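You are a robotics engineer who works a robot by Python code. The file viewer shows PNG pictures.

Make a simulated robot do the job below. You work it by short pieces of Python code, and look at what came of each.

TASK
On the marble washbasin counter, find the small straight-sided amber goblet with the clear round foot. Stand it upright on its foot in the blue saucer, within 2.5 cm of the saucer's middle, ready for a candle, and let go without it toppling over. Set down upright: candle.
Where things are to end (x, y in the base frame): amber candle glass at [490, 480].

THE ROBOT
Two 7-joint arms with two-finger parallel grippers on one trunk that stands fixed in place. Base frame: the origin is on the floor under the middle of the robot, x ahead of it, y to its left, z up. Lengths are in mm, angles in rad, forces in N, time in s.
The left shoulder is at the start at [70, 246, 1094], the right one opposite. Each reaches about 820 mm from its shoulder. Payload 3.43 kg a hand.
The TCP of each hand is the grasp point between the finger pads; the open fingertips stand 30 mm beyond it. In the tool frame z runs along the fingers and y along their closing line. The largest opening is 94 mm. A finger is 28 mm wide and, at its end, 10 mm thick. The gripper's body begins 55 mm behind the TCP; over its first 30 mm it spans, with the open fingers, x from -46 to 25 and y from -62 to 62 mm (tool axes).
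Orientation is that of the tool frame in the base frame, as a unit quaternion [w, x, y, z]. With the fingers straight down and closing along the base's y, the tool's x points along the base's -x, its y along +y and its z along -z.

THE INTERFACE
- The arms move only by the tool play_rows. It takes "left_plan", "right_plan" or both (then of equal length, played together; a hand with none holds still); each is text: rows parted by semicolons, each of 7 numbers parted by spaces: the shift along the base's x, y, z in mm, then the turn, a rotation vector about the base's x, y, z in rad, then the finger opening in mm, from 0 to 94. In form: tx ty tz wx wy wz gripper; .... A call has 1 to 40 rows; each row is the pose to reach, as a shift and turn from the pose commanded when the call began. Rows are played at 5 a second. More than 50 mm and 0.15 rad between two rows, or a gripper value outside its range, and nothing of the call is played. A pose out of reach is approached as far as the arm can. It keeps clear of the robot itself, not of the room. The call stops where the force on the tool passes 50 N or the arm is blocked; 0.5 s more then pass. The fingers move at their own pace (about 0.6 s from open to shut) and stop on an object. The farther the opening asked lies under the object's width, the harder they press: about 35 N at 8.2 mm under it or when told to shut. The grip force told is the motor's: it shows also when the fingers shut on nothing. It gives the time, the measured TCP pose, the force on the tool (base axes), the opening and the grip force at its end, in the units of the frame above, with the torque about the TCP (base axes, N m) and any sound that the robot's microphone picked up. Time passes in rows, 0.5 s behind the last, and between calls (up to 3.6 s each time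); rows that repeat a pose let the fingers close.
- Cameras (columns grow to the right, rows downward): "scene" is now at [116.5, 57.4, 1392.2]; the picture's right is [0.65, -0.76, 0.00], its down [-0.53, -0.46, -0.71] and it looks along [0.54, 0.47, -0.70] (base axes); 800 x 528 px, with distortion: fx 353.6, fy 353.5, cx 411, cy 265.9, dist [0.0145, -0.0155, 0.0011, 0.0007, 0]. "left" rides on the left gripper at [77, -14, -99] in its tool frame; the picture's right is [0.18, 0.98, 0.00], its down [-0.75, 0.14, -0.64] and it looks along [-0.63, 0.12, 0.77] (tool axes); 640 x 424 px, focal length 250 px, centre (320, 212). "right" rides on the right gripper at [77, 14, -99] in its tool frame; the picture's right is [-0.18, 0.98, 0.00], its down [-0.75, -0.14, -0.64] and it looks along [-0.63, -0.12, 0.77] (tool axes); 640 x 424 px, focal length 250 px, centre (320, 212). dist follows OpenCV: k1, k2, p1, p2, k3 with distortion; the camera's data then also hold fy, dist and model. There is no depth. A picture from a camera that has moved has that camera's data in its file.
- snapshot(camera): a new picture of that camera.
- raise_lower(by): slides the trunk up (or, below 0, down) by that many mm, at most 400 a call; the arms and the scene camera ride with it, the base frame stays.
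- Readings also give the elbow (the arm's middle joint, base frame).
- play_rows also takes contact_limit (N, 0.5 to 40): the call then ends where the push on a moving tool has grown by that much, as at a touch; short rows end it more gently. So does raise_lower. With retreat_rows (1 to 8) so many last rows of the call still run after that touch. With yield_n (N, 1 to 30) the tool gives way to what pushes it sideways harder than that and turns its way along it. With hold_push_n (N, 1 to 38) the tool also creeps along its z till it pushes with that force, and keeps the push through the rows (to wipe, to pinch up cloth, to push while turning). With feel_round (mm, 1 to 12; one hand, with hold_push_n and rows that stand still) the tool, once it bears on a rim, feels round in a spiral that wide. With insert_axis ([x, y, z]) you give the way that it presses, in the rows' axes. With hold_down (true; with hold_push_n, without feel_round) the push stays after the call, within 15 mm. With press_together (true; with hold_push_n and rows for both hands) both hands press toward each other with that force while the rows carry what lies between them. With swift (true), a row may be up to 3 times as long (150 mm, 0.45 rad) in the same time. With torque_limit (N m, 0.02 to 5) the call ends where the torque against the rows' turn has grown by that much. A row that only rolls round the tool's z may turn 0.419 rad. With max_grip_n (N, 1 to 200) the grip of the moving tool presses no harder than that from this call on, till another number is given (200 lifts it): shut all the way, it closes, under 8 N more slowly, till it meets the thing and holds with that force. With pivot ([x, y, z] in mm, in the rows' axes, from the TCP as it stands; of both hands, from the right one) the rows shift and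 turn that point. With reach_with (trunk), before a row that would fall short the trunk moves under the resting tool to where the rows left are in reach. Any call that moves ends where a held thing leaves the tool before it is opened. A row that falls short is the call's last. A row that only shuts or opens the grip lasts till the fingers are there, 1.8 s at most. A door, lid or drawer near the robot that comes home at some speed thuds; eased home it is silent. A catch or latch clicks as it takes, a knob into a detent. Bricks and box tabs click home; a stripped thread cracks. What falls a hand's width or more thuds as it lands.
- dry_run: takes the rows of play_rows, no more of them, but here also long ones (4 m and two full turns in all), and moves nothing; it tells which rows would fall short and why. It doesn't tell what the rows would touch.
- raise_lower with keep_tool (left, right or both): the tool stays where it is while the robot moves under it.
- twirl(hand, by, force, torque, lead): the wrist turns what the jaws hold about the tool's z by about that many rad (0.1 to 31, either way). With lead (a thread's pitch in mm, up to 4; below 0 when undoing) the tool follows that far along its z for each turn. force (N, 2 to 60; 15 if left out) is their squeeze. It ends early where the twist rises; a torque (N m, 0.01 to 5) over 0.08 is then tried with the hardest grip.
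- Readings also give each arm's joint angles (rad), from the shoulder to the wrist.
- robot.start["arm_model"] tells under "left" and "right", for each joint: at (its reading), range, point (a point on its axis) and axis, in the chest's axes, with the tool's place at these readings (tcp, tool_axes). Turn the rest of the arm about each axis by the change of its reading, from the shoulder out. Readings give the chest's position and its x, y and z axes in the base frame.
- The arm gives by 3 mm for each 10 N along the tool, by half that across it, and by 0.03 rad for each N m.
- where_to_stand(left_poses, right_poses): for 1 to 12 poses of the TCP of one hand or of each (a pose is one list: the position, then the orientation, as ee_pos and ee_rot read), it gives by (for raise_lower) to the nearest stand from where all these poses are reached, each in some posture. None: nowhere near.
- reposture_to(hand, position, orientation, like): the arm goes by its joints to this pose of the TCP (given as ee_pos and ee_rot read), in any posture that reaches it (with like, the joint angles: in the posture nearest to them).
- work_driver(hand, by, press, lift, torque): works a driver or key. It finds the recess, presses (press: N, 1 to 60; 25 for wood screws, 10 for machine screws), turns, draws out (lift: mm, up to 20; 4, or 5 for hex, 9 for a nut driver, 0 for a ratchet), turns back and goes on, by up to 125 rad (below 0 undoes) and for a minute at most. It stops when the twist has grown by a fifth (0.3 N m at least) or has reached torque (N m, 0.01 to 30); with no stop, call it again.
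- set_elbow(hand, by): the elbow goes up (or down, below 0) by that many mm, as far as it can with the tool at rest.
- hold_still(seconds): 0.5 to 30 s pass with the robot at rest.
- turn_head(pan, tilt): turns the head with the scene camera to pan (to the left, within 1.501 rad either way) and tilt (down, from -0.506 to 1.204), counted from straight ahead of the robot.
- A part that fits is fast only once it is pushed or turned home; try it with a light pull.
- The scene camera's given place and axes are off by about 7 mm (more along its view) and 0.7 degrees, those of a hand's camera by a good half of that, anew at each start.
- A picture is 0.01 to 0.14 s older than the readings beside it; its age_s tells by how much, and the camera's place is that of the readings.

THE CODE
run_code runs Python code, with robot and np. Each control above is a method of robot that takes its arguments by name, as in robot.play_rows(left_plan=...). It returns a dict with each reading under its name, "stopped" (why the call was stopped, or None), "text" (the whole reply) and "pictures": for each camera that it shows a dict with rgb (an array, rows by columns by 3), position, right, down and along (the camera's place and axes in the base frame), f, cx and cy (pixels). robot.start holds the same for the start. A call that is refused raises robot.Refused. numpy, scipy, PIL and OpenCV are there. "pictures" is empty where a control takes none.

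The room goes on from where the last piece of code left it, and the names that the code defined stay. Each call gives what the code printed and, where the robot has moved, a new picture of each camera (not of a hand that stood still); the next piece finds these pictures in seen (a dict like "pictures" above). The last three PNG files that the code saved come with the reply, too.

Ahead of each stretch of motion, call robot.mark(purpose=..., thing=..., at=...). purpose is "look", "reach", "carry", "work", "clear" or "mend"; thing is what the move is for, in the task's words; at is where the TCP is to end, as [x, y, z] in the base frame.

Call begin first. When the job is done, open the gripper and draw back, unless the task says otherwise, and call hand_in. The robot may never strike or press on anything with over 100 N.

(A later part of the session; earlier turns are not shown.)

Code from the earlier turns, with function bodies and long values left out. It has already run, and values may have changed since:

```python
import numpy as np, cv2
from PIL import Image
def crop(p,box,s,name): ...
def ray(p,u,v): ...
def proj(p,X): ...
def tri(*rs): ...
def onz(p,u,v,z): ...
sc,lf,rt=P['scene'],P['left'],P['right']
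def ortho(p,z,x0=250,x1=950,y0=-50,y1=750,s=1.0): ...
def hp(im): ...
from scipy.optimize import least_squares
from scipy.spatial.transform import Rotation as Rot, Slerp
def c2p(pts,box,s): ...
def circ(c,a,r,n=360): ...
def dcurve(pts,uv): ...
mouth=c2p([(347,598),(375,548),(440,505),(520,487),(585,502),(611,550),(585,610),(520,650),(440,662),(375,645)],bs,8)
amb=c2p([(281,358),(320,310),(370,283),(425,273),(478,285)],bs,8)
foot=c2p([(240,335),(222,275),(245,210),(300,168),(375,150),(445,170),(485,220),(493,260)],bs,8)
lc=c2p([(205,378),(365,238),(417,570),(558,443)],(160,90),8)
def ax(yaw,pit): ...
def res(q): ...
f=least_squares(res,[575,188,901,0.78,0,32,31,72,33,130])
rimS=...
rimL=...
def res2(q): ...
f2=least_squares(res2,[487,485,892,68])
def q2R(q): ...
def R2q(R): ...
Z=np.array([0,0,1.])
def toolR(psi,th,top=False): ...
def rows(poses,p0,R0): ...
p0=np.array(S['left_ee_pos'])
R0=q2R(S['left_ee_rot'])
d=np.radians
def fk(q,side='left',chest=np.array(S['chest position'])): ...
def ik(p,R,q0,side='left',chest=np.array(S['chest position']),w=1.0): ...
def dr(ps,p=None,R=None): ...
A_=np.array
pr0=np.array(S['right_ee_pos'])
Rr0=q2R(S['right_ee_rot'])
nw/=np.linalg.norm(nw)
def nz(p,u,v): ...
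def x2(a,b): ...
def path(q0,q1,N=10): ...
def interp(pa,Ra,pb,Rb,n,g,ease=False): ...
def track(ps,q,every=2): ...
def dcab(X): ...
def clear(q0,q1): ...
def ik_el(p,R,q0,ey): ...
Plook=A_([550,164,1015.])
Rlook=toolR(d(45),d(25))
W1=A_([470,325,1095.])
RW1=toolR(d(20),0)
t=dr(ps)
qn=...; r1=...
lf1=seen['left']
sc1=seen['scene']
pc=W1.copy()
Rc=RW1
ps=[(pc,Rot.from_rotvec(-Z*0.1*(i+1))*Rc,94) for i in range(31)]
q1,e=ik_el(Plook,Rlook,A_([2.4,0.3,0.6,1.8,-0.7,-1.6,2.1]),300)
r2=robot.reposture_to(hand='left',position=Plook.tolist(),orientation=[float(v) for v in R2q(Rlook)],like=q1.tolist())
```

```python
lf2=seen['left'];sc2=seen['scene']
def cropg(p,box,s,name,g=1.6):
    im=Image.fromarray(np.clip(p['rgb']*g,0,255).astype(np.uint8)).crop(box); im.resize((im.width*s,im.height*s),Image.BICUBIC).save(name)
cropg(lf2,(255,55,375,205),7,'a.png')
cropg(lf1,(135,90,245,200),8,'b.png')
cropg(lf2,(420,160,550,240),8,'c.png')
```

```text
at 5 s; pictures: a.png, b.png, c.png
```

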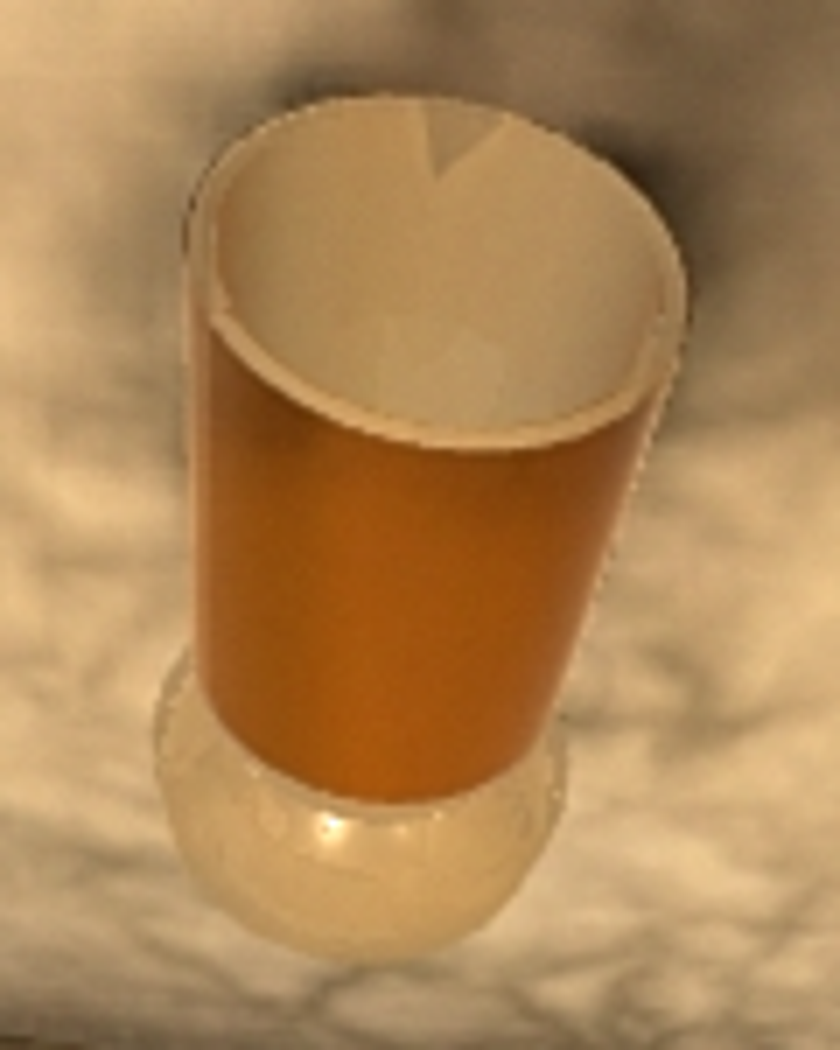

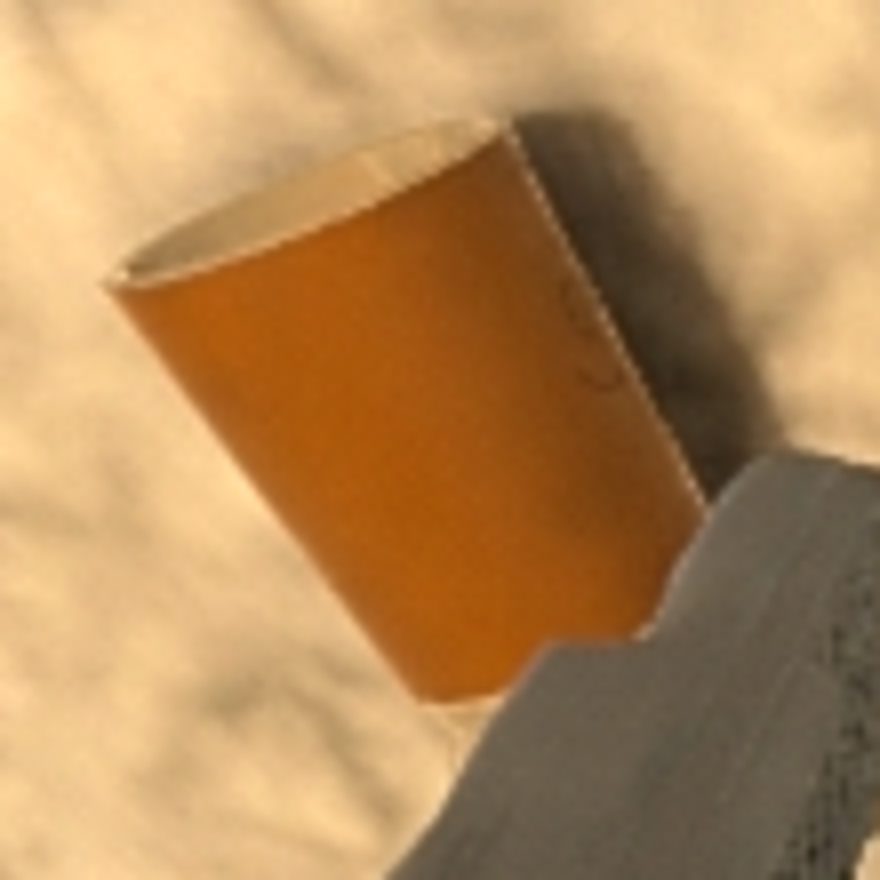

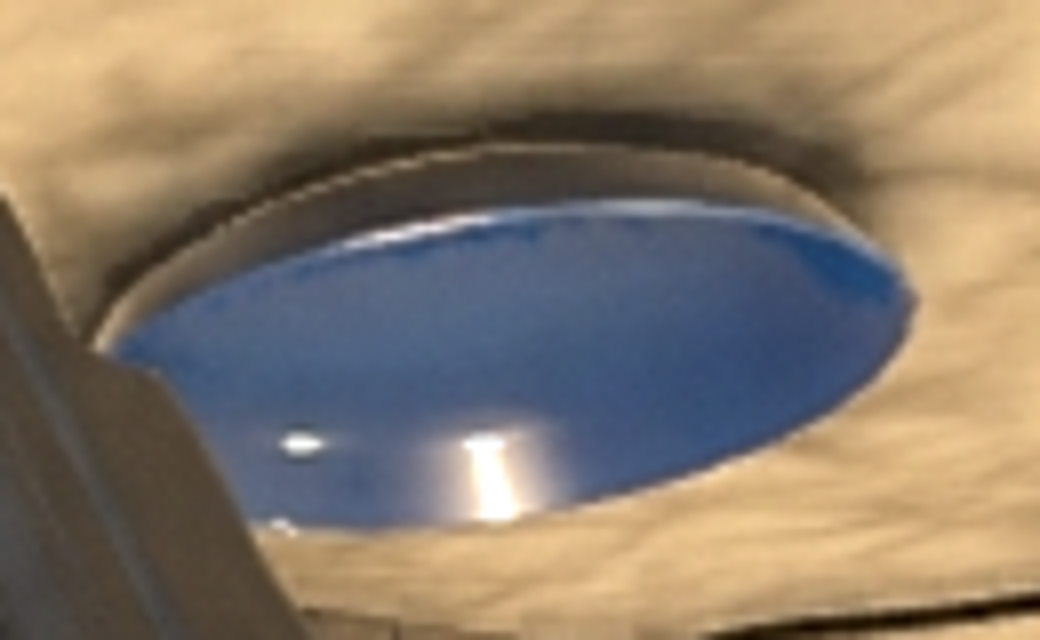

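```python
def adj(p,e):
    M=np.stack([p['right'],p['down'],p['along']],1);M2=M@cv2.Rodrigues(np.array(e[3:6],float))[0]
    o=dict(p);o['position']=p['position']+M@e[:3];o['right'],o['down'],o['along']=M2.T;return o
cams=[sc,lf,lf1,lf2]
O=[hp(ortho(p,870)) for p in cams]
matches=[]
for x in range(330,800,35):
  for y in range(30,680,35):
    X=A_([x,y,870.]);n=X@nw
    if n>810 or (n<560 and not (y>400 and n>470)):continue
    if np.hypot(x-500,y-490)<125 or np.hypot(x-635,y-230)<115:continue
    i,j=950-x,750-y
    for a_ in range(4):
      for b_ in range(a_+1,4):
        t=O[a_][i-25:i+25,j-25:j+25];w=O[b_][i-45:i+45,j-45:j+45]
        if t.std()<0.5 or t.std()>8:continue
        r=cv2.matchTemplate(w,t,cv2.TM_CCOEFF_NORMED);_,mx,_,l=cv2.minMaxLoc(r)
        if mx>0.88 and 0<l[0]<40 and 0<l[1]<40:
            sub=lambda a,b,c:(a-c)/(2*(a-2*b+c))
            di=l[1]-20+sub(*r[l[1]-1:l[1]+2,l[0]]);dj=l[0]-20+sub(*r[l[1],l[0]-1:l[0]+2])
            matches.append((a_,b_,proj(cams[a_],X)[0],proj(cams[b_],X-[di,dj,0])[0]))
from collections import Counter;print(Counter((m[0],m[1]) for m in matches))
b2=(255,55)
mouth2=c2p([(188,240),(205,175),(270,118),(390,94),(510,114),(610,165),(670,235),(686,310),(655,395),(580,438),(480,451),(380,438),(290,397),(222,335)],b2,7)
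amb2=c2p([(215,715),(260,762),(330,795),(400,803),(470,790),(520,760)],b2,7)
foot2=c2p([(185,655),(160,705),(155,760),(180,850),(240,920),(310,954),(380,962),(460,938),(525,880),(560,810),(566,755)],b2,7)
mouth1=c2p([(106,286),(150,245),(250,188),(370,140),(470,118),(510,124),(450,168),(330,226),(220,270),(150,288)],(135,90),8)
rim2=c2p([(115,350),(220,285),(380,230),(520,205),(640,199),(780,210),(870,250),(915,305),(880,370),(780,438),(640,490),(500,521),(370,531),(270,525)],(420,160),8)
def silh(p,m,h,r,r2,L1,sg):
    v=m-p['position'];v=v-h*(v@h);D=np.linalg.norm(v);v/=D;s=np.cross(h,v)*sg;k=r/D
    n=s*np.sqrt(1-k*k)-v*k
    return proj(p,A_([m+n*r-h*5,m+h*(L1+10)+n*r2]))
sil1=c2p([(160,360),(280,518),(400,678),(560,225),(620,340),(690,480)],(135,90),8)
sil2=c2p([(188,400),(196,620),(630,500),(570,665)],b2,7)
def cylres(p,pts,m,h,r,r2,L1): return np.minimum(dcurve(pts,silh(p,m,h,r,r2,L1,1)),dcurve(pts,silh(p,m,h,r,r2,L1,-1)))
def resall(x):
    es,eh,zc=x[:6],x[6:12],x[12];q=x[13:23];sa=x[23:27]
    C=[adj(sc,es)]+[adj(p,eh) for p in cams[1:]]
    out=[es/A_([4,4,6,.008,.008,.008])*0.5,eh/A_([2.5,2.5,3,.005,.005,.005])*0.5]
    out.append(0.4*np.concatenate([proj(C[b],onz(C[a],*u,zc))[0]-v for a,b,u,v in matches]))
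    m=q[:3];h=ax(q[3],q[4]);r,r2,L1,rf,L=q[5:]
    cm,ca,cf=circ(m,h,r,120),circ(m+h*L1,h,r2,120),circ(m+h*L,h,rf,120)
    out+=[dcurve(mouth,proj(C[0],cm)),dcurve(amb,proj(C[0],ca)),dcurve(foot,proj(C[0],cf)),dcurve(mouth2,proj(C[3],cm)),dcurve(amb2,proj(C[3],ca)),dcurve(foot2,proj(C[3],cf)),dcurve(mouth1,proj(C[2],cm)),cylres(C[2],sil1,m,h,r,r2,L1),cylres(C[3],sil2,m,h,r,r2,L1)]
    s=np.cross(h,m-lf['position']);s/=np.linalg.norm(s)
    if s[1]<0:s=-s
    out.append((proj(C[1],np.array([m-s*r,m+s*r,m+h*L1-s*r2,m+h*L1+s*r2]))-lc).ravel())
    cs=circ(sa[:3],Z,sa[3],120);out+=[dcurve(rimS,proj(C[0],cs)),dcurve(rimL,proj(C[1],cs)),dcurve(rim2,proj(C[3],cs))]
    out.append(wc*A_([cm[:,2].min()-zc,cf[:,2].min()-zc]))
    return np.concatenate(out)
x0=np.concatenate([np.zeros(12),[870],f.x,f2.x])
for wc in (0,1):
    F=least_squares(resall,x0,loss='soft_l1',x_scale='jac',max_nfev=40);x0=F.x
    print(wc,F.x[:6],F.x[6:12],'zc',F.x[12],'\ngob',F.x[13:23],'\nsaucer',F.x[23:],np.sqrt((F.fun**2).mean()),np.abs(F.fun).max())
```

```text
Counter({(0, 2): 51, (0, 1): 51, (1, 2): 46, (1, 3): 30, (2, 3): 30, (0, 3): 26})
0 [ -3.984   5.67  -10.318  -0.008   0.011   0.002] [ -0.193  -1.76  -13.495   0.004  -0.003   0.002] zc 860.3130094316178 
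gob [574.563 178.271 890.614   0.797   0.004  31.227  29.356  73.851  37.164
 108.232] 
saucer [490.393 483.89  885.496  69.755] 0.2977827274474607 2.249224586846651
1 [ -3.853   5.659 -10.051  -0.009   0.011   0.001] [ -0.013  -1.842 -12.995   0.005  -0.002   0.001] zc 859.5096035191747 
gob [574.445 178.536 890.5     0.798   0.014  31.34   29.005  73.537  36.658
 107.149] 
saucer [490.212 484.112 884.821  69.733] 0.35246154955417447 4.190572095523748
at 5 s; pictures: none, as the robot has not moved
```

```python
es,eh=F.x[:6],F.x[6:12]
pt=A_(r2['left_ee_pos']);Rt=q2R(r2['left_ee_rot'])
tips=A_([[x,y,30] for y in(-57,-47,47,57) for x in (14,7,-14)],float)
print(np.hstack([tips,proj(lf2,pt+Rt.apply(tips)),proj(adj(lf2,eh),pt+Rt.apply(tips))]).round(1))
im=cv2.resize(np.clip(lf2['rgb'][130:290,150:490]*1.8,0,255).astype(np.uint8),None,fx=4,fy=4,interpolation=cv2.INTER_CUBIC)
for p,c in((lf2,(255,0,0)),(adj(lf2,eh),(0,255,0))):
    for u in proj(p,pt+Rt.apply(tips)): cv2.circle(im,tuple(int(v) for v in (u+0.5-[150,130])*4),3,c,-1)
Image.fromarray(im).save('a.png')
pt1=A_(r1['left_ee_pos']);Rt1=q2R(r1['left_ee_rot'])
im=cv2.resize(np.clip(sc1['rgb'][130:240,370:490]*1.8,0,255).astype(np.uint8),None,fx=8,fy=8,interpolation=cv2.INTER_CUBIC)
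for p,c in((sc1,(255,0,0)),(adj(sc1,es),(0,255,0))):
    for u in proj(p,pt1+Rt1.apply(tips)): cv2.circle(im,tuple(int(v) for v in (u+0.5-[370,130])*8),3,c,-1)
Image.fromarray(im).save('b.png')
im=cv2.resize(np.clip(sc1['rgb'][200:350,570:800]*1.8,0,255).astype(np.uint8),None,fx=5,fy=5,interpolation=cv2.INTER_CUBIC)
for p,c in((sc1,(255,0,0)),(adj(sc1,es),(0,255,0))):
    for u in proj(p,pr0+Rr0.apply(tips)): cv2.circle(im,tuple(int(v) for v in (u+0.5-[570,200])*5),3,c,-1)
Image.fromarray(im).save('c.png')
```

```text
[[ 14.  -57.   30.  217.2 133.4 227.2 145. ]
 [  7.  -57.   30.  218.2 145.6 227.8 155.8]
 [-14.  -57.   30.  220.8 177.8 229.4 184.7]
 [ 14.  -47.   30.  236.5 136.7 244.6 147.9]
 [  7.  -47.   30.  236.9 148.6 244.7 158.5]
 [-14.  -47.   30.  237.8 180.4 245.  187. ]
 [ 14.   47.   30.  402.6 165.1 396.3 173. ]
 [  7.   47.   30.  398.  175.3 392.3 182.2]
 [-14.   47.   30.  385.7 202.7 381.5 207.1]
 [ 14.   57.   30.  418.8 167.8 411.3 175.5]
 [  7.   57.   30.  413.7 177.9 406.9 184.6]
 [-14.   57.   30.  400.3 204.9 395.  209.1]]
at 5 s; pictures: a.png, b.png, c.png
```

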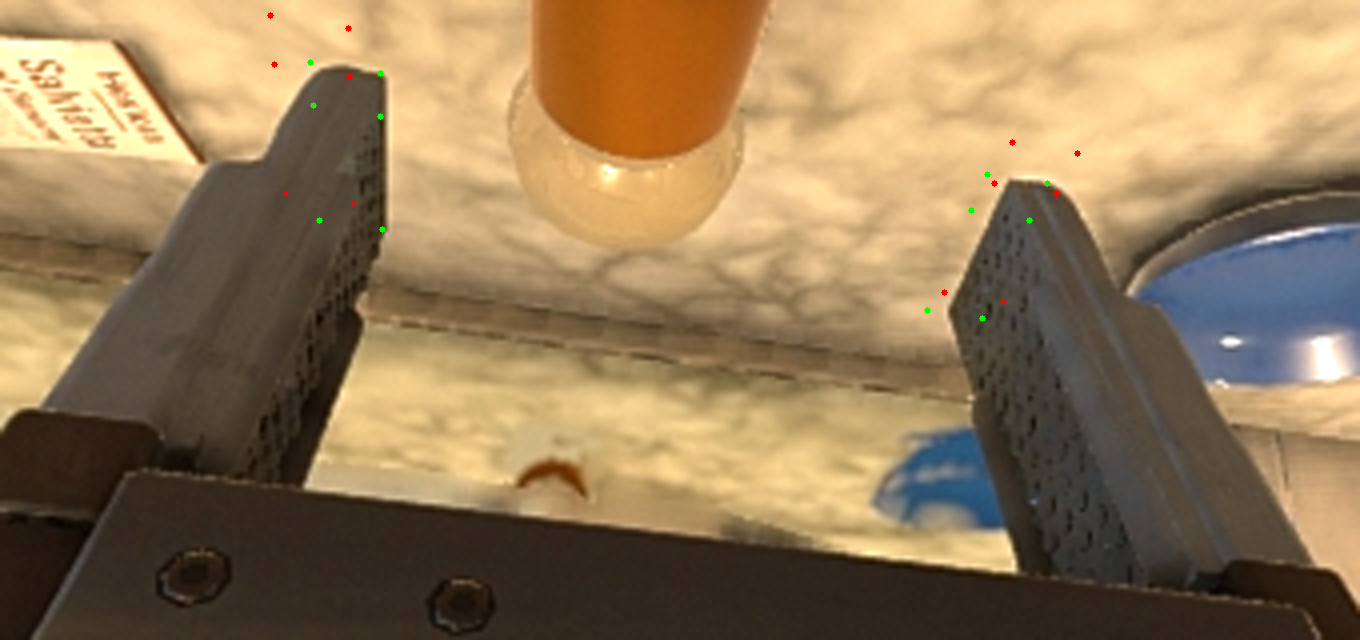

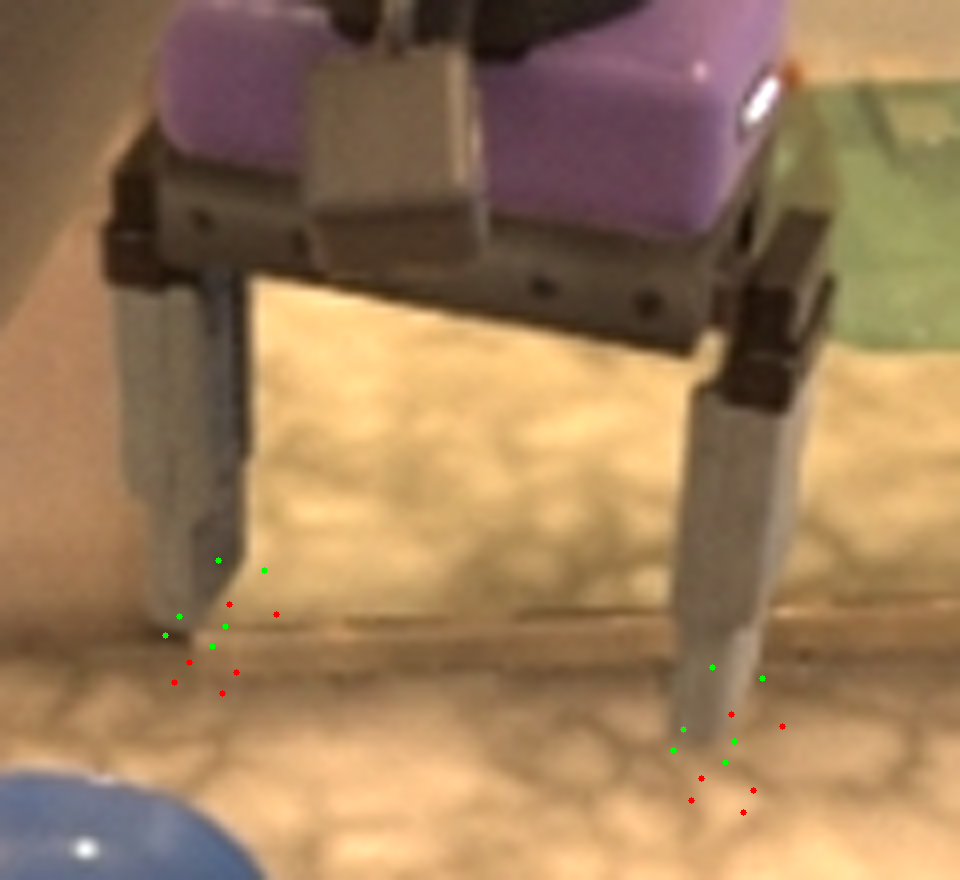

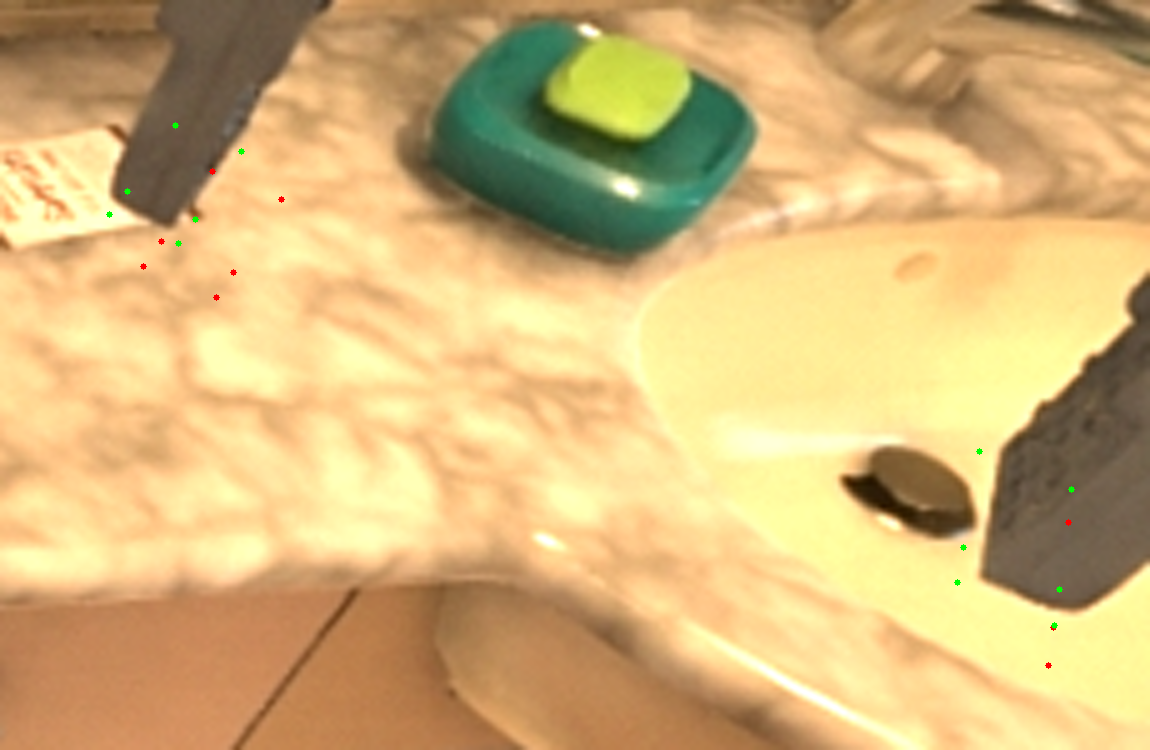

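```python
tipuv=A_([[245.75,148],[246,187.5],[401.75,174.75],[386.75,207]])
def resall2(x):
    a,b,c,w=x[27:31]
    T=A_([[a,-w,c],[b,-w,c],[a,w,c],[b,w,c]])
    return np.concatenate([resall(x[:27]),np.tile((proj(adj(lf2,x[6:12]),pt+Rt.apply(T))-tipuv).ravel(),3),(x[27:31]-[13,-13,29.5,47.3])/A_([1.5,1.5,1.5,0.7])])
wc=0
F2=least_squares(resall2,np.concatenate([F.x,[13,-13,29.5,47.3]]),loss='soft_l1',x_scale='jac',max_nfev=40);x=F2.x
print(x[:6],x[6:12],'zc',x[12],'\ngob',x[13:23],'\nsaucer',x[23:27],x[27:],np.sqrt((F2.fun**2).mean()))
es,eh,zc=x[:6],x[6:12],x[12];gob=x[13:23];sau=x[23:27]
hg=ax(gob[3],0.015);G=gob[:3]+40*hg+6.5*Z;Rg=toolR(gob[3],d(45));zg=Rg.apply(Z);print('G',G)
def bez(P,s):
    P=[A_(p,float) for p in P]
    while len(P)>1:P=[a+(b-a)*s for a,b in zip(P[:-1],P[1:])]
    return P[0]
sm=lambda s:(lambda t:t*t*(3-2*t))(float(np.clip(s,0,1)))
sl=Slerp([0,1],Rot.concatenate([Rlook,Rg]))
app=[(bez([Plook,G-zg*65,G],sm(s)),sl(sm(s/0.75)),94) for s in np.linspace(0,1,12)[1:]]
def carry(G,Rg,Pa,Rf,n,g):
    sl=Slerp([0,1],Rot.concatenate([Rg,Rf]))
    return [(bez([G,G+[-15,-10,130],Pa+[15,-90,30],Pa],0.5*s+0.5*sm(s)),sl(float(np.clip(0.7*np.clip((s-0.12)/0.85,0,1)+0.3*sm((s-0.12)/0.85),0,1))),g) for s in np.linspace(0,1,n+1)[1:]]
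Pl=A_([sau[0],sau[1],940.]);q2=A_(r2['left_joint angles'])
qg=track(app,q2,20)
for psf in (60,75,90,105):
    Rf=toolR(d(psf),d(45),True)
    ps=carry(G,Rg,Pl+[0,0,55],Rf,24,94)+[(Pl,Rf,94),(Pl-Rf.apply(Z)*70,Rf,94),(Pl-Rf.apply(Z)*140,Rf,94)]
    print(psf,dr(app+ps,Plook,Rlook));track(ps,qg,5)
```

```text
[-1.269  5.626 -9.885 -0.007  0.01   0.   ] [ -2.359  -1.634 -13.332   0.003  -0.001   0.   ] zc 860.9786415074616 
gob [576.221 177.432 891.21    0.8     0.005  31.188  29.333  73.83   37.137
 108.21 ] 
saucer [491.431 482.611 886.161  69.713] [ 13.783 -13.493  28.233  48.096] 0.31004671281411755
G [604.092 206.118 898.31 ]
10 [604. 206. 898.] [ 2.32 -0.05  0.34  1.67 -1.19 -1.01  2.44] el [ 301.  221. 1270.] wr [ 511.  110. 1033.] 0.0
60 every row is in reach
4 [592. 216. 951.] [ 2.45  0.07  0.4   1.74 -1.13 -1.1   2.11] el [ 276.  254. 1299.] wr [ 501.  121. 1088.] 0.0
9 [563. 272. 997.] [ 2.59  0.35  0.44  1.87 -1.13 -1.26  1.29] el [ 240.  333. 1314.] wr [ 482.  178. 1140.] 0.0
14 [ 526.  364. 1012.] [ 2.72  0.66  0.35  1.99 -1.22 -1.42  0.39] el [ 192.  416. 1297.] wr [ 456.  263. 1157.] 0.0
19 [ 500.  446. 1004.] [ 2.86  0.91  0.19  2.05 -1.39 -1.52 -0.44] el [ 150.  471. 1261.] wr [ 434.  334. 1143.] 0.0
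24 [491. 483. 940.] [ 2.78  1.03  0.09  2.06 -1.66 -1.46 -0.78] el [ 152.  493. 1224.] wr [ 424.  366. 1074.] 0.0
26 [ 442.  397. 1039.] [ 2.97  1.07  0.33  2.28 -1.22 -1.95 -0.59] el [ 124.  496. 1234.] wr [ 375.  281. 1173.] 0.0
75 every row is in reach
4 [592. 216. 951.] [ 2.45  0.08  0.41  1.74 -1.11 -1.1   2.11] el [ 277.  257. 1299.] wr [ 503.  123. 1091.] 0.0
9 [563. 272. 997.] [ 2.56  0.37  0.46  1.82 -1.03 -1.31  1.29] el [ 244.  339. 1308.] wr [ 493.  181. 1149.] 0.0
14 [ 526.  364. 1012.] [ 2.65  0.65  0.41  1.89 -1.04 -1.55  0.47] el [ 206.  413. 1290.] wr [ 480.  262. 1166.] 0.0
19 [ 500.  446. 1004.] [ 2.71  0.86  0.32  1.93 -1.19 -1.72 -0.24] el [ 178.  460. 1259.] wr [ 465.  326. 1147.] 0.0
24 [491. 483. 940.] [ 2.59  0.97  0.27  1.95 -1.44 -1.67 -0.53] el [ 184.  480. 1224.] wr [ 457.  353. 1074.] 0.0
26 [ 466.  387. 1039.] [ 2.8   0.73  0.37  2.08 -1.01 -1.86 -0.41] el [ 171.  432. 1294.] wr [ 431.  257. 1173.] 0.0
90 every row is in reach
4 [592. 216. 951.] [ 2.45  0.09  0.41  1.73 -1.09 -1.1   2.11] el [ 277.  260. 1298.] wr [ 505.  124. 1093.] 0.0
9 [563. 272. 997.] [ 2.54  0.39  0.48  1.77 -0.94 -1.35  1.31] el [ 247.  344. 1303.] wr [ 504.  186. 1155.] 0.0
14 [ 526.  364. 1012.] [ 2.59  0.64  0.46  1.79 -0.88 -1.66  0.56] el [ 219.  409. 1284.] wr [ 502.  266. 1173.] 0.0
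19 [ 500.  446. 1004.] [ 2.59  0.81  0.4   1.8  -0.99 -1.88 -0.05] el [ 203.  447. 1257.] wr [ 497.  325. 1151.] 0.0
24 [491. 483. 940.] [ 2.45  0.89  0.38  1.81 -1.21 -1.84 -0.31] el [ 214.  464. 1223.] wr [ 491.  348. 1074.] 0.0
26 [ 491.  384. 1039.] [ 2.61  0.62  0.47  1.83 -0.79 -2.02 -0.2 ] el [ 217.  404. 1289.] wr [ 491.  249. 1173.] 0.0
105 every row is in reach
4 [592. 216. 951.] [ 2.45  0.1   0.42  1.72 -1.08 -1.1   2.11] el [ 277.  263. 1298.] wr [ 507.  126. 1095.] 0.0
9 [563. 272. 997.] [ 2.52  0.41  0.5   1.74 -0.87 -1.38  1.34] el [ 249.  348. 1299.] wr [ 512.  192. 1161.] 0.0
14 [ 526.  364. 1012.] [ 2.54  0.63  0.48  1.69 -0.74 -1.74  0.66] el [ 229.  406. 1279.] wr [ 521.  274. 1179.] 0.0
19 [ 500.  446. 1004.] [ 2.5   0.75  0.44  1.65 -0.79 -2.01  0.13] el [ 223.  435. 1254.] wr [ 527.  332. 1154.] 0.0
24 [491. 483. 940.] [ 2.34  0.82  0.44  1.65 -0.98 -1.99 -0.11] el [ 238.  449. 1218.] wr [ 526.  353. 1074.] 0.0
26 [ 517.  387. 1039.] [ 2.45  0.52  0.5   1.55 -0.58 -2.18 -0.03] el [ 256.  379. 1275.] wr [ 552.  257. 1173.] 0.0
at 5 s; pictures: scene
```

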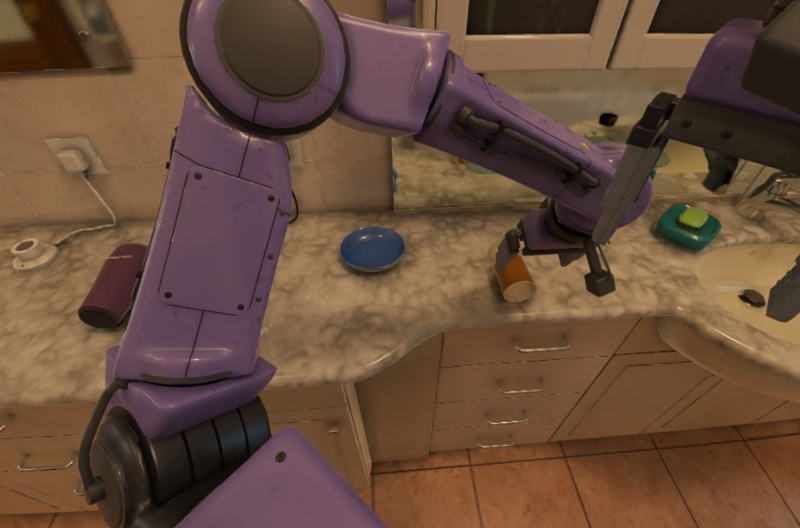

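```python
robot.mark(purpose='reach',thing='amber goblet',at=G.round().tolist())
r3=robot.play_rows(left_plan=rows(app,Plook,Rlook));print(r3['text'])
```

```text
time_s: 7.9
left_ee_pos: [603.5, 206.1, 898.7]
left_ee_rot: [0.352, -0.359, 0.851, 0.151]
left_force: [0.9, 0.1, -0.6]
left_moment: [0.02, 0.01, -0.04]
left_grip_width: 93.9
left_finger_force: 0.1
left_joint angles: [2.328, -0.08, 0.319, 1.663, -1.162, -0.986, 2.428]
left_elbow: [300.1, 215.6, 1271.3]
right_ee_pos: [358.2, 21.4, 1252.7]
right_ee_rot: [-0.001, -0.001, 1.0, 0.0]
right_force: [-1.1, 0.8, -0.3]
right_moment: [-0.02, -0.02, 0.01]
right_grip_width: 93.7
right_finger_force: 0.0
right_joint angles: [2.536, 0.19, 1.463, 1.346, 1.628, 2.335, -2.77]
right_elbow: [235.7, -271.0, 1329.9]
left joints allow a turn about the tool's z of: [5.585, -0.698]
trunk travel left (down, up): [-674.0, 166.0]
chest position: [0.9, 0.1, 1093.1]
chest axes: [[1.0, 0.0, -0.0001], [0.0, 1.0, -0.0001], [0.0001, 0.0001, 1.0]]
head pan, tilt: [0.712, 0.775]
at 8 s; pictures: scene, left
```

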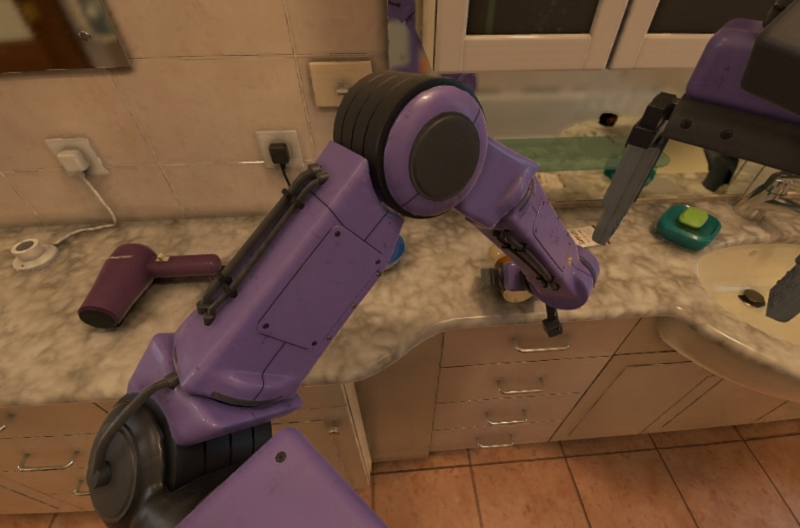

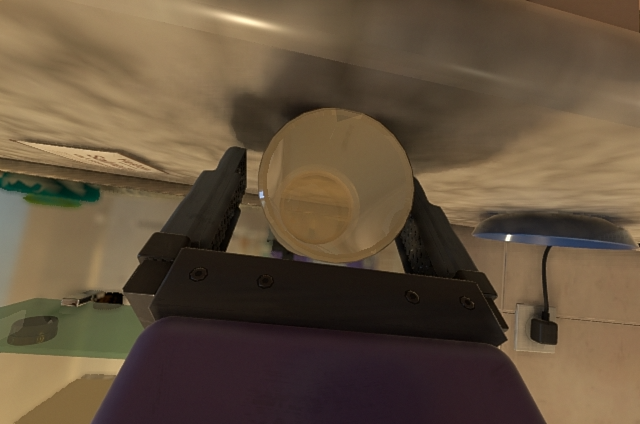

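```python
lf3=seen['left']
def overlay(p,e,curves,box,s,name,g=1.6):
    im=cv2.resize(np.clip(p['rgb'][box[1]:box[3],box[0]:box[2]]*g,0,255).astype(np.uint8),None,fx=s,fy=s,interpolation=cv2.INTER_CUBIC)
    for C in curves:
        for u in proj(adj(p,e),C[::6]): cv2.circle(im,tuple(int(v) for v in (u+0.5-A_(box[:2]))*s),1,(0,255,0),-1)
    Image.fromarray(im).save(name)
def gcurves(m,h): return [circ(m,h,gob[5]),circ(m+h*gob[7],h,gob[6]),circ(m+h*gob[9],h,gob[8])]
overlay(lf3,eh,gcurves(gob[:3],ax(gob[3],gob[4])),(200,90,460,290),4,'a.png')
overlay(lf3,eh,[circ(sau[:3],Z,sau[3]),circ(A_([sau[0],sau[1],zc]),Z,45)],(460,190,640,270),6,'b.png')
```

```text
at 8 s; pictures: a.png, b.png
```

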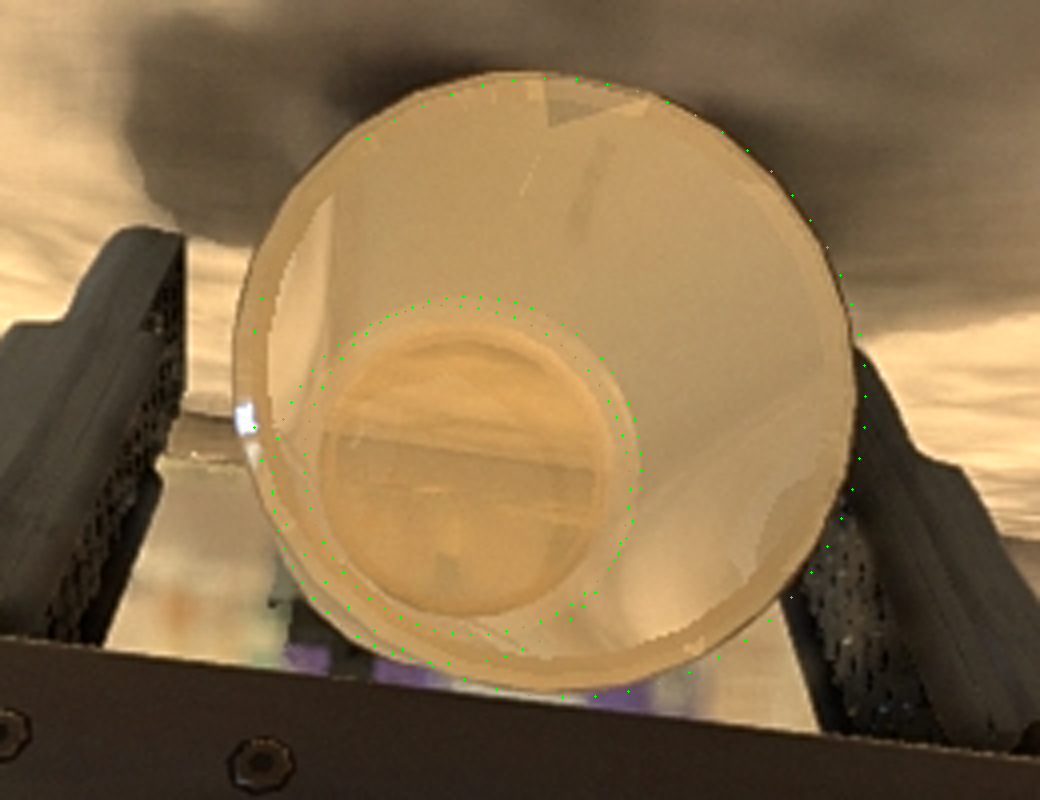

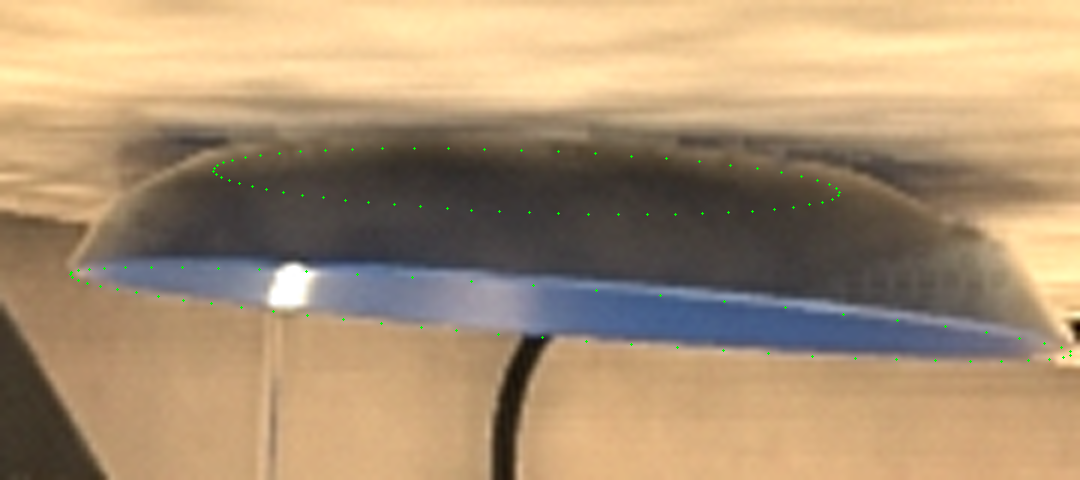

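```python
r4=robot.play_rows(left_plan='0 0 0 0 0 0 0',max_grip_n=18);print(r4['text'])
```

```text
time_s: 10.0
left_ee_pos: [603.6, 205.6, 898.5]
left_ee_rot: [0.352, -0.359, 0.852, 0.15]
left_force: [0.7, 1.3, 0.1]
left_mean force: [-0.06, 0.0, 0.07]
left_moment: [-0.02, -0.02, -0.03]
left_grip_width: 62.0
left_finger_force: 16.8
left_joint angles: [2.328, -0.082, 0.319, 1.662, -1.161, -0.986, 2.426]
left_elbow: [296.5, 212.0, 1271.1]
right_ee_pos: [358.3, 21.5, 1252.6]
right_ee_rot: [-0.001, -0.001, 1.0, 0.0]
right_force: [0.0, 0.2, -0.3]
right_mean force: [-0.15, 0.12, 0.11]
right_moment: [-0.01, 0.0, 0.0]
right_grip_width: 93.7
right_finger_force: 0.1
right_joint angles: [2.536, 0.19, 1.461, 1.346, 1.628, 2.335, -2.77]
right_elbow: [235.7, -271.0, 1329.9]
left joints allow a turn about the tool's z of: [5.585, -0.698]
trunk travel left (down, up): [-674.0, 166.0]
chest position: [1.0, 0.1, 1093.1]
chest axes: [[1.0, 0.0, -0.0002], [0.0, 1.0, -0.0001], [0.0002, 0.0001, 1.0]]
head pan, tilt: [0.712, 0.775]
at 10 s; pictures: scene, left
```

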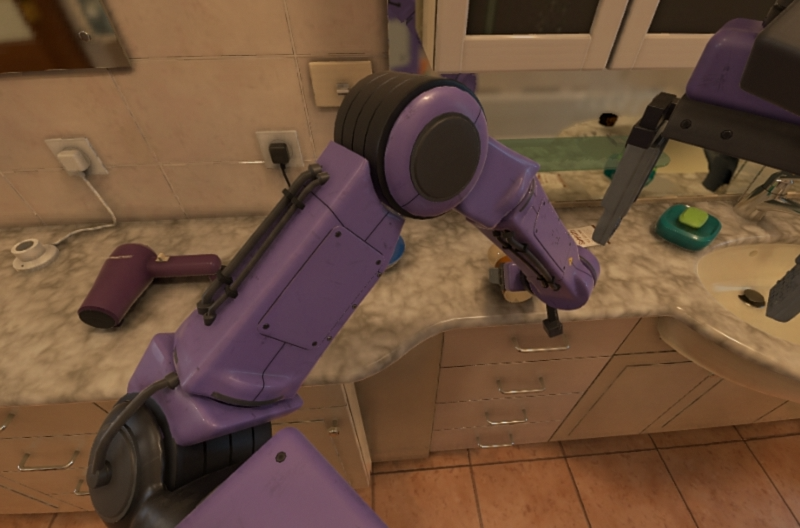

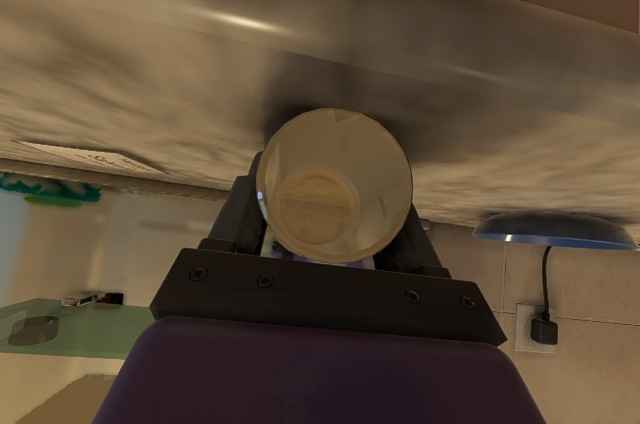

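```python
lf4=seen['left']
pg=A_(r4['left_ee_pos']);Rgm=q2R(r4['left_ee_rot'])
h_t=Rgm.inv().apply(ax(gob[3],0.033));h_t[1]=0;h_t/=np.linalg.norm(h_t)
m_t=Rgm.inv().apply(gob[:3]-pg);m_t[1]=0
thf=np.arctan2(-h_t[0],h_t[2]);Rf=toolR(d(85),thf,True)
print(h_t,m_t,np.degrees(thf),Rf.apply(h_t))
foot_t=m_t+h_t*110
Ph=A_([sau[0],sau[1],0])-Rf.apply(foot_t);Ph[2]=985;print(Ph,Rf.apply(foot_t))
def carry(G,Rg,Pa,Rf,n,g):
    sl=Slerp([0,1],Rot.concatenate([Rg,Rf]))
    return [(bez([G,G+[-15,-10,130],Pa+[10,-70,45],Pa],0.5*s+0.5*sm(s)),sl(float(np.clip(0.7*np.clip((s-0.12)/0.85,0,1)+0.3*sm((s-0.12)/0.85),0,1))),g) for s in np.linspace(0,1,n+1)[1:]]
ps=carry(G,Rg,Ph,Rf,26,0)
print('max step',max((b[1]*a[1].inv()).magnitude() for a,b in zip(ps[:-1],ps[1:])))
for p,R,g in ps[::2]:
    C=np.vstack([circ(p+R.apply(m_t+h_t*L),R.apply(h_t),r_,40) for L,r_ in((0,32),(125,37))]);print(p.round(0),round(C[:,2].min()),round(C[:,2].max()),round((C@nw).max()))
t=dr(ps,G,Rg);print(t)
if t.startswith('every'):
    robot.mark(purpose='carry',thing='amber goblet',at=[round(Ph[0]),round(Ph[1]),937])
    r5=robot.play_rows(left_plan=rows(ps,G,Rg));print(r5['text'])
```

```text
[-0.73   0.     0.683] [ 32.945   0.    -22.601] 46.925909375783405 [ 0. -0. -1.]
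[490.909 476.644 985.   ] [  0.522   5.967 -70.499]
max step 0.1389132789037995
[603. 206. 906.] 866 940 664
[599. 208. 926.] 886 960 663
[593. 215. 947.] 903 976 664
[585. 228. 967.] 916 997 671
[573. 250. 985.] 925 1019 679
[560. 278. 998.] 929 1037 687
[ 546.  311. 1007.] 929 1050 695
[ 531.  347. 1011.] 925 1058 702
[ 518.  381. 1011.] 919 1059 708
[ 508.  413. 1007.] 913 1056 713
[ 500.  439. 1001.] 908 1048 717
[494. 458. 994.] 904 1038 721
[492. 472. 988.] 902 1028 723
every row is in reach
time_s: 15.7
left_ee_pos: [490.2, 475.5, 984.0]
left_ee_rot: [-0.268, 0.677, 0.62, 0.293]
left_force: [0.4, -0.2, -1.7]
left_moment: [-0.08, 0.01, -0.03]
left_grip_width: 59.9
left_finger_force: 17.3
left_joint angles: [2.604, 0.86, 0.321, 1.876, -1.196, -1.855, -0.386]
left_elbow: [193.8, 459.5, 1250.1]
right_ee_pos: [358.6, 22.0, 1252.7]
right_ee_rot: [-0.001, -0.001, 1.0, 0.0]
right_force: [0.1, -0.4, 0.2]
right_moment: [0.0, 0.0, 0.01]
right_grip_width: 93.7
right_finger_force: 0.1
right_joint angles: [2.536, 0.19, 1.463, 1.346, 1.628, 2.335, -2.77]
right_elbow: [235.7, -271.0, 1329.9]
left joints allow a turn about the tool's z of: [2.793, -4.189]
trunk travel left (down, up): [-674.0, 166.0]
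chest position: [1.0, 0.6, 1093.1]
chest axes: [[1.0, 0.0, -0.0002], [0.0, 1.0, -0.0006], [0.0002, 0.0006, 1.0]]
head pan, tilt: [0.712, 0.775]
at 16 s; pictures: scene, left
```

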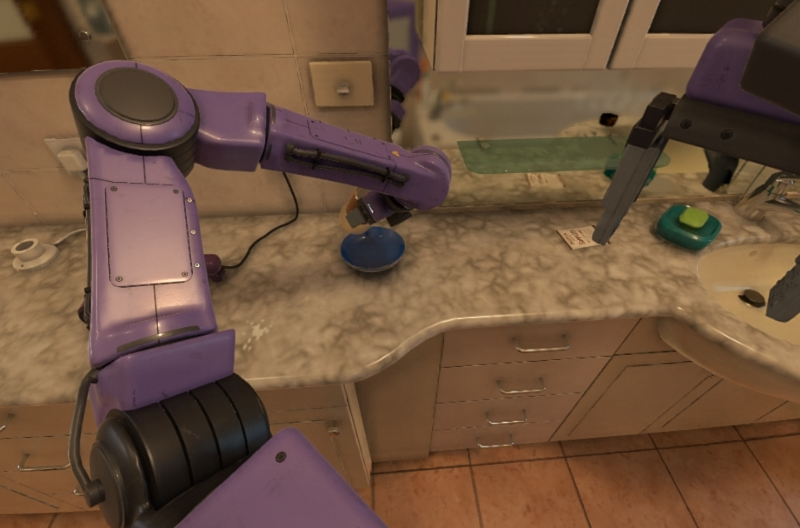

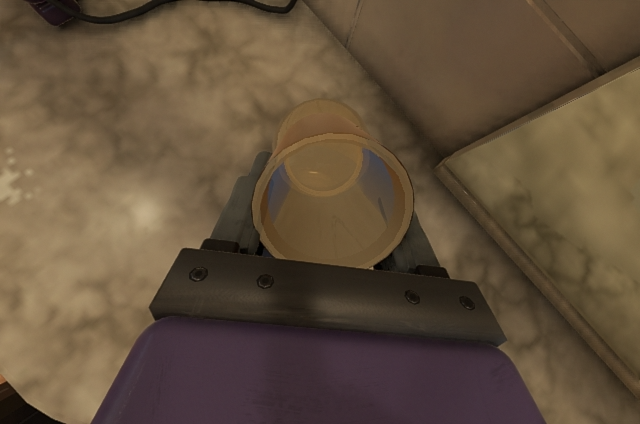

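```python
lf5=seen['left'];sc5=seen['scene']
cropg(lf5,(235,85,435,285),5,'a.png',1.8)
cropg(sc5,(320,170,430,280),9,'b.png',1.8)
```

```text
at 16 s; pictures: a.png, b.png
```

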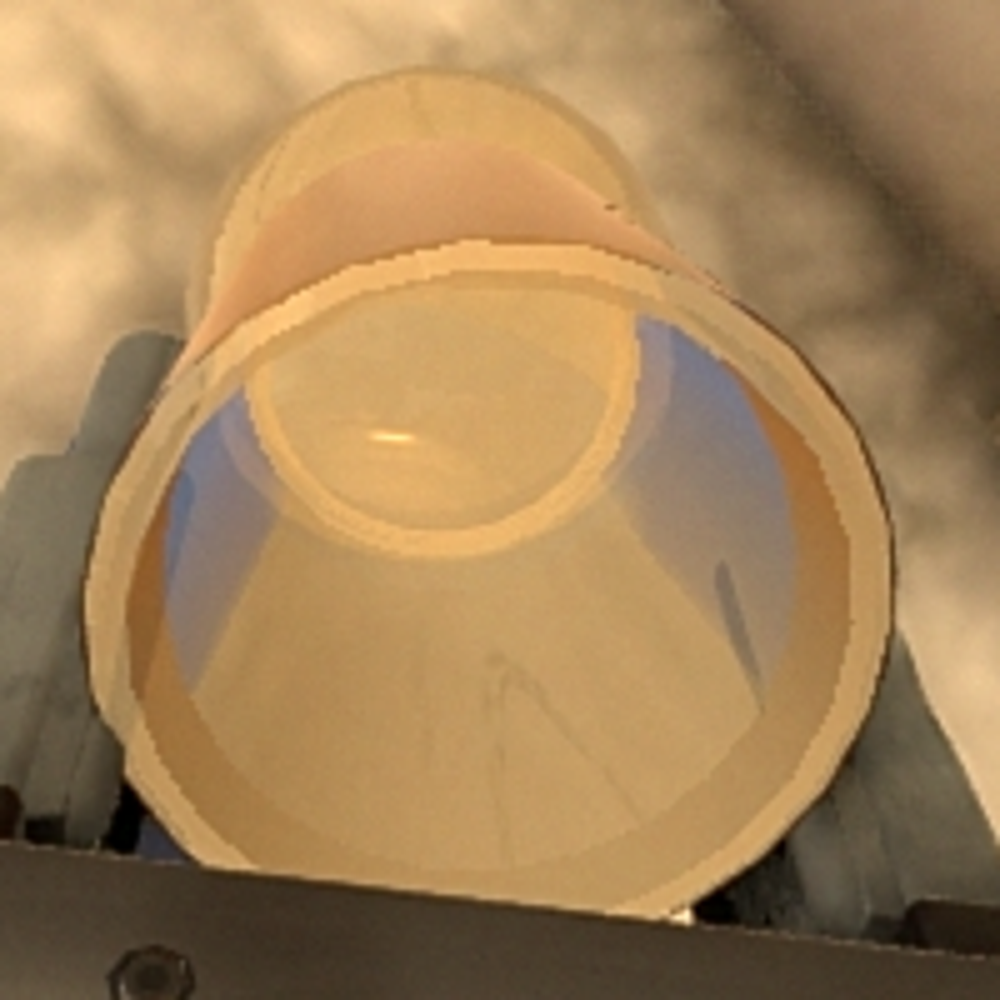

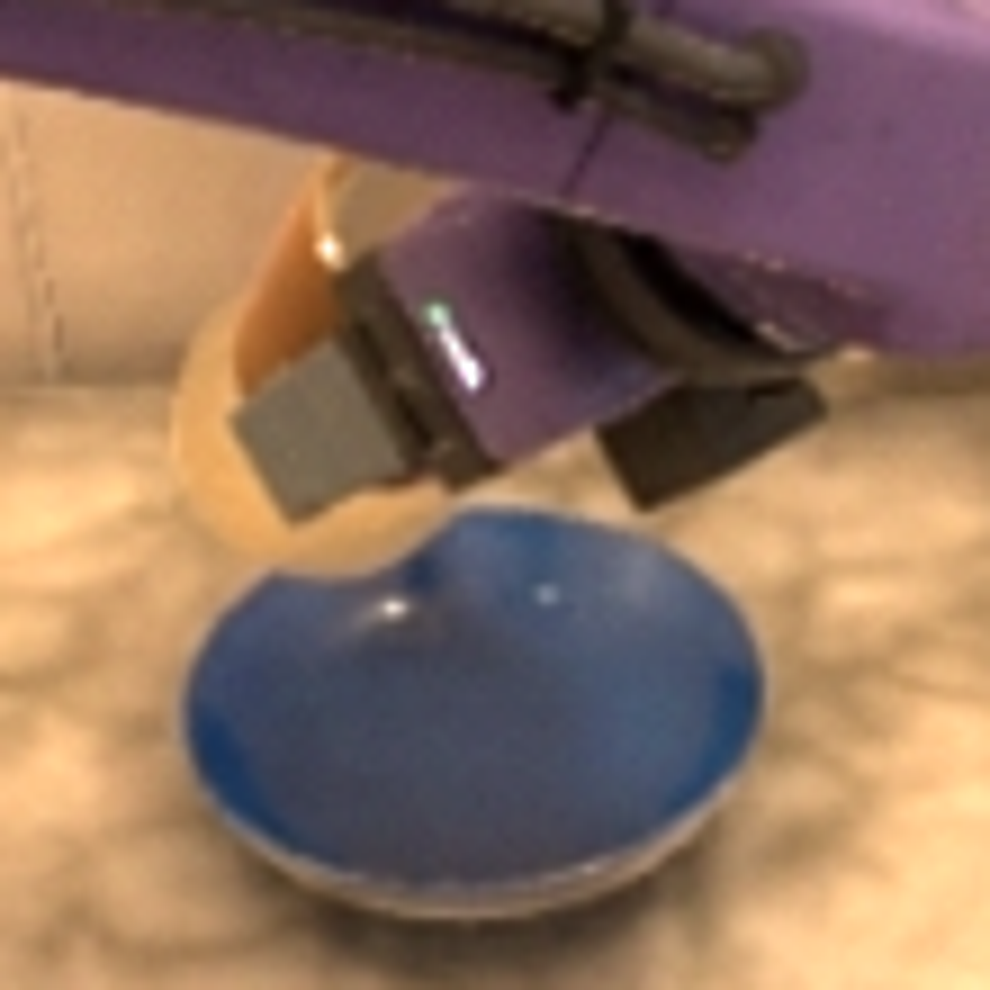

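```python
b5=(235,85)
mouth5=c2p([(85,610),(105,500),(160,400),(240,322),(350,268),(480,240),(600,247),(700,280),(790,345),(860,440),(893,545),(885,660),(840,770),(770,850),(700,902),(190,852),(128,775),(95,700)],b5,5)
amb5=c2p([(270,220),(320,178),(380,150),(450,139),(520,152),(575,180)],b5,5)
foot5=c2p([(218,240),(250,170),(310,105),(370,75),(430,66),(500,78),(570,115),(620,170)],b5,5)
bot5=c2p([(245,385),(265,450),(310,512),(370,548),(440,558),(520,540),(590,487),(630,415),(640,340)],b5,5)
footS5=c2p([(215,315),(180,375),(170,440),(190,505),(240,555),(320,577),(400,565),(450,520)],(320,170),9)
mouth3=c2p([(232,380),(245,280),(300,180),(410,95),(530,70),(650,92),(760,160),(830,260),(856,380),(835,510),(770,610),(670,672),(550,692),(430,672),(320,610),(255,500)],(200,90),4)
bot3=c2p([(317,470),(335,400),(390,345),(465,325),(550,348),(600,405),(614,470),(598,545),(540,602),(470,617),(395,598),(338,545)],(200,90),4)
p5=A_(r5['left_ee_pos']);R5=q2R(r5['left_ee_rot'])
def axv(a,b): v=A_([a,b,-1.]);return v/np.linalg.norm(v)
def res5(y):
    x=y[:31];C5=adj(lf5,x[6:12]);C3=adj(lf3,x[6:12]);CS=adj(sc5,x[:6]);q=x[13:23];r,r2,L1,rf,L=q[5:]
    m=y[31:34];h=axv(*y[34:36]);rb,Lb=y[36:38];m0=q[:3];h0=ax(q[3],q[4])
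    cf=circ(m+h*L,h,rf,120)
    return np.concatenate([resall2(x),0.6*dcurve(mouth5,proj(C5,circ(m,h,r,120))),dcurve(amb5,proj(C5,circ(m+h*L1,h,r2,120))),dcurve(foot5,proj(C5,cf)),dcurve(bot5,proj(C5,circ(m+h*Lb,h,rb,120))),dcurve(footS5,proj(CS,cf)),
      0.4*dcurve(mouth3,proj(C3,circ(m0,h0,r,120))),0.6*dcurve(bot3,proj(C3,circ(m0+h0*Lb,h0,rb,120)))])
F5=least_squares(res5,np.concatenate([F2.x,[490,470,1020,0,0.4,26,76]]),loss='soft_l1',x_scale='jac',max_nfev=50);y=F5.x
print(y[:6],y[6:12],y[12],'\n',y[13:23],'\n',y[23:27],y[31:],np.sqrt((F5.fun[-77:]**2).mean()))
m5=y[31:34];h5=axv(*y[34:36]);print('tilt',np.degrees(np.arccos(-h5[2])),'h_t',R5.inv().apply(h5),'m_t',R5.inv().apply(m5-p5),'foot',m5+h5*y[22])
es,eh,zc,gob,sau=y[:6],y[6:12],y[12],y[13:23],y[23:27]
overlay(lf5,eh,gcurves(m5,h5),(235,85,435,285),5,'a.png');overlay(sc5,es,gcurves(m5,h5)+[circ(sau[:3],Z,sau[3])],(320,170,430,280),9,'b.png')
print('mouth in tool z min',R5.inv().apply(circ(m5,h5,gob[5])-p5)[:,2].min())
```

```text
[ -0.823   5.876 -10.237  -0.007   0.01    0.   ] [ -2.2    -1.81  -13.713   0.003  -0.002  -0.001] 861.052494928996 
 [576.642 176.866 890.763   0.804   0.012  31.493  30.05   72.84   36.184
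 109.244] 
 [491.393 482.16  886.009  69.713] [ 488.117  470.092 1025.155    0.059    0.679   26.609   78.992] 0.5007801601533863
tilt 34.26022923240877 h_t [-0.217 -0.001  0.976] m_t [ 26.178  -1.581 -32.242] foot [493.408 531.363 934.866]
mouth in tool z min -39.070179244265695
at 16 s; pictures: a.png, b.png
```

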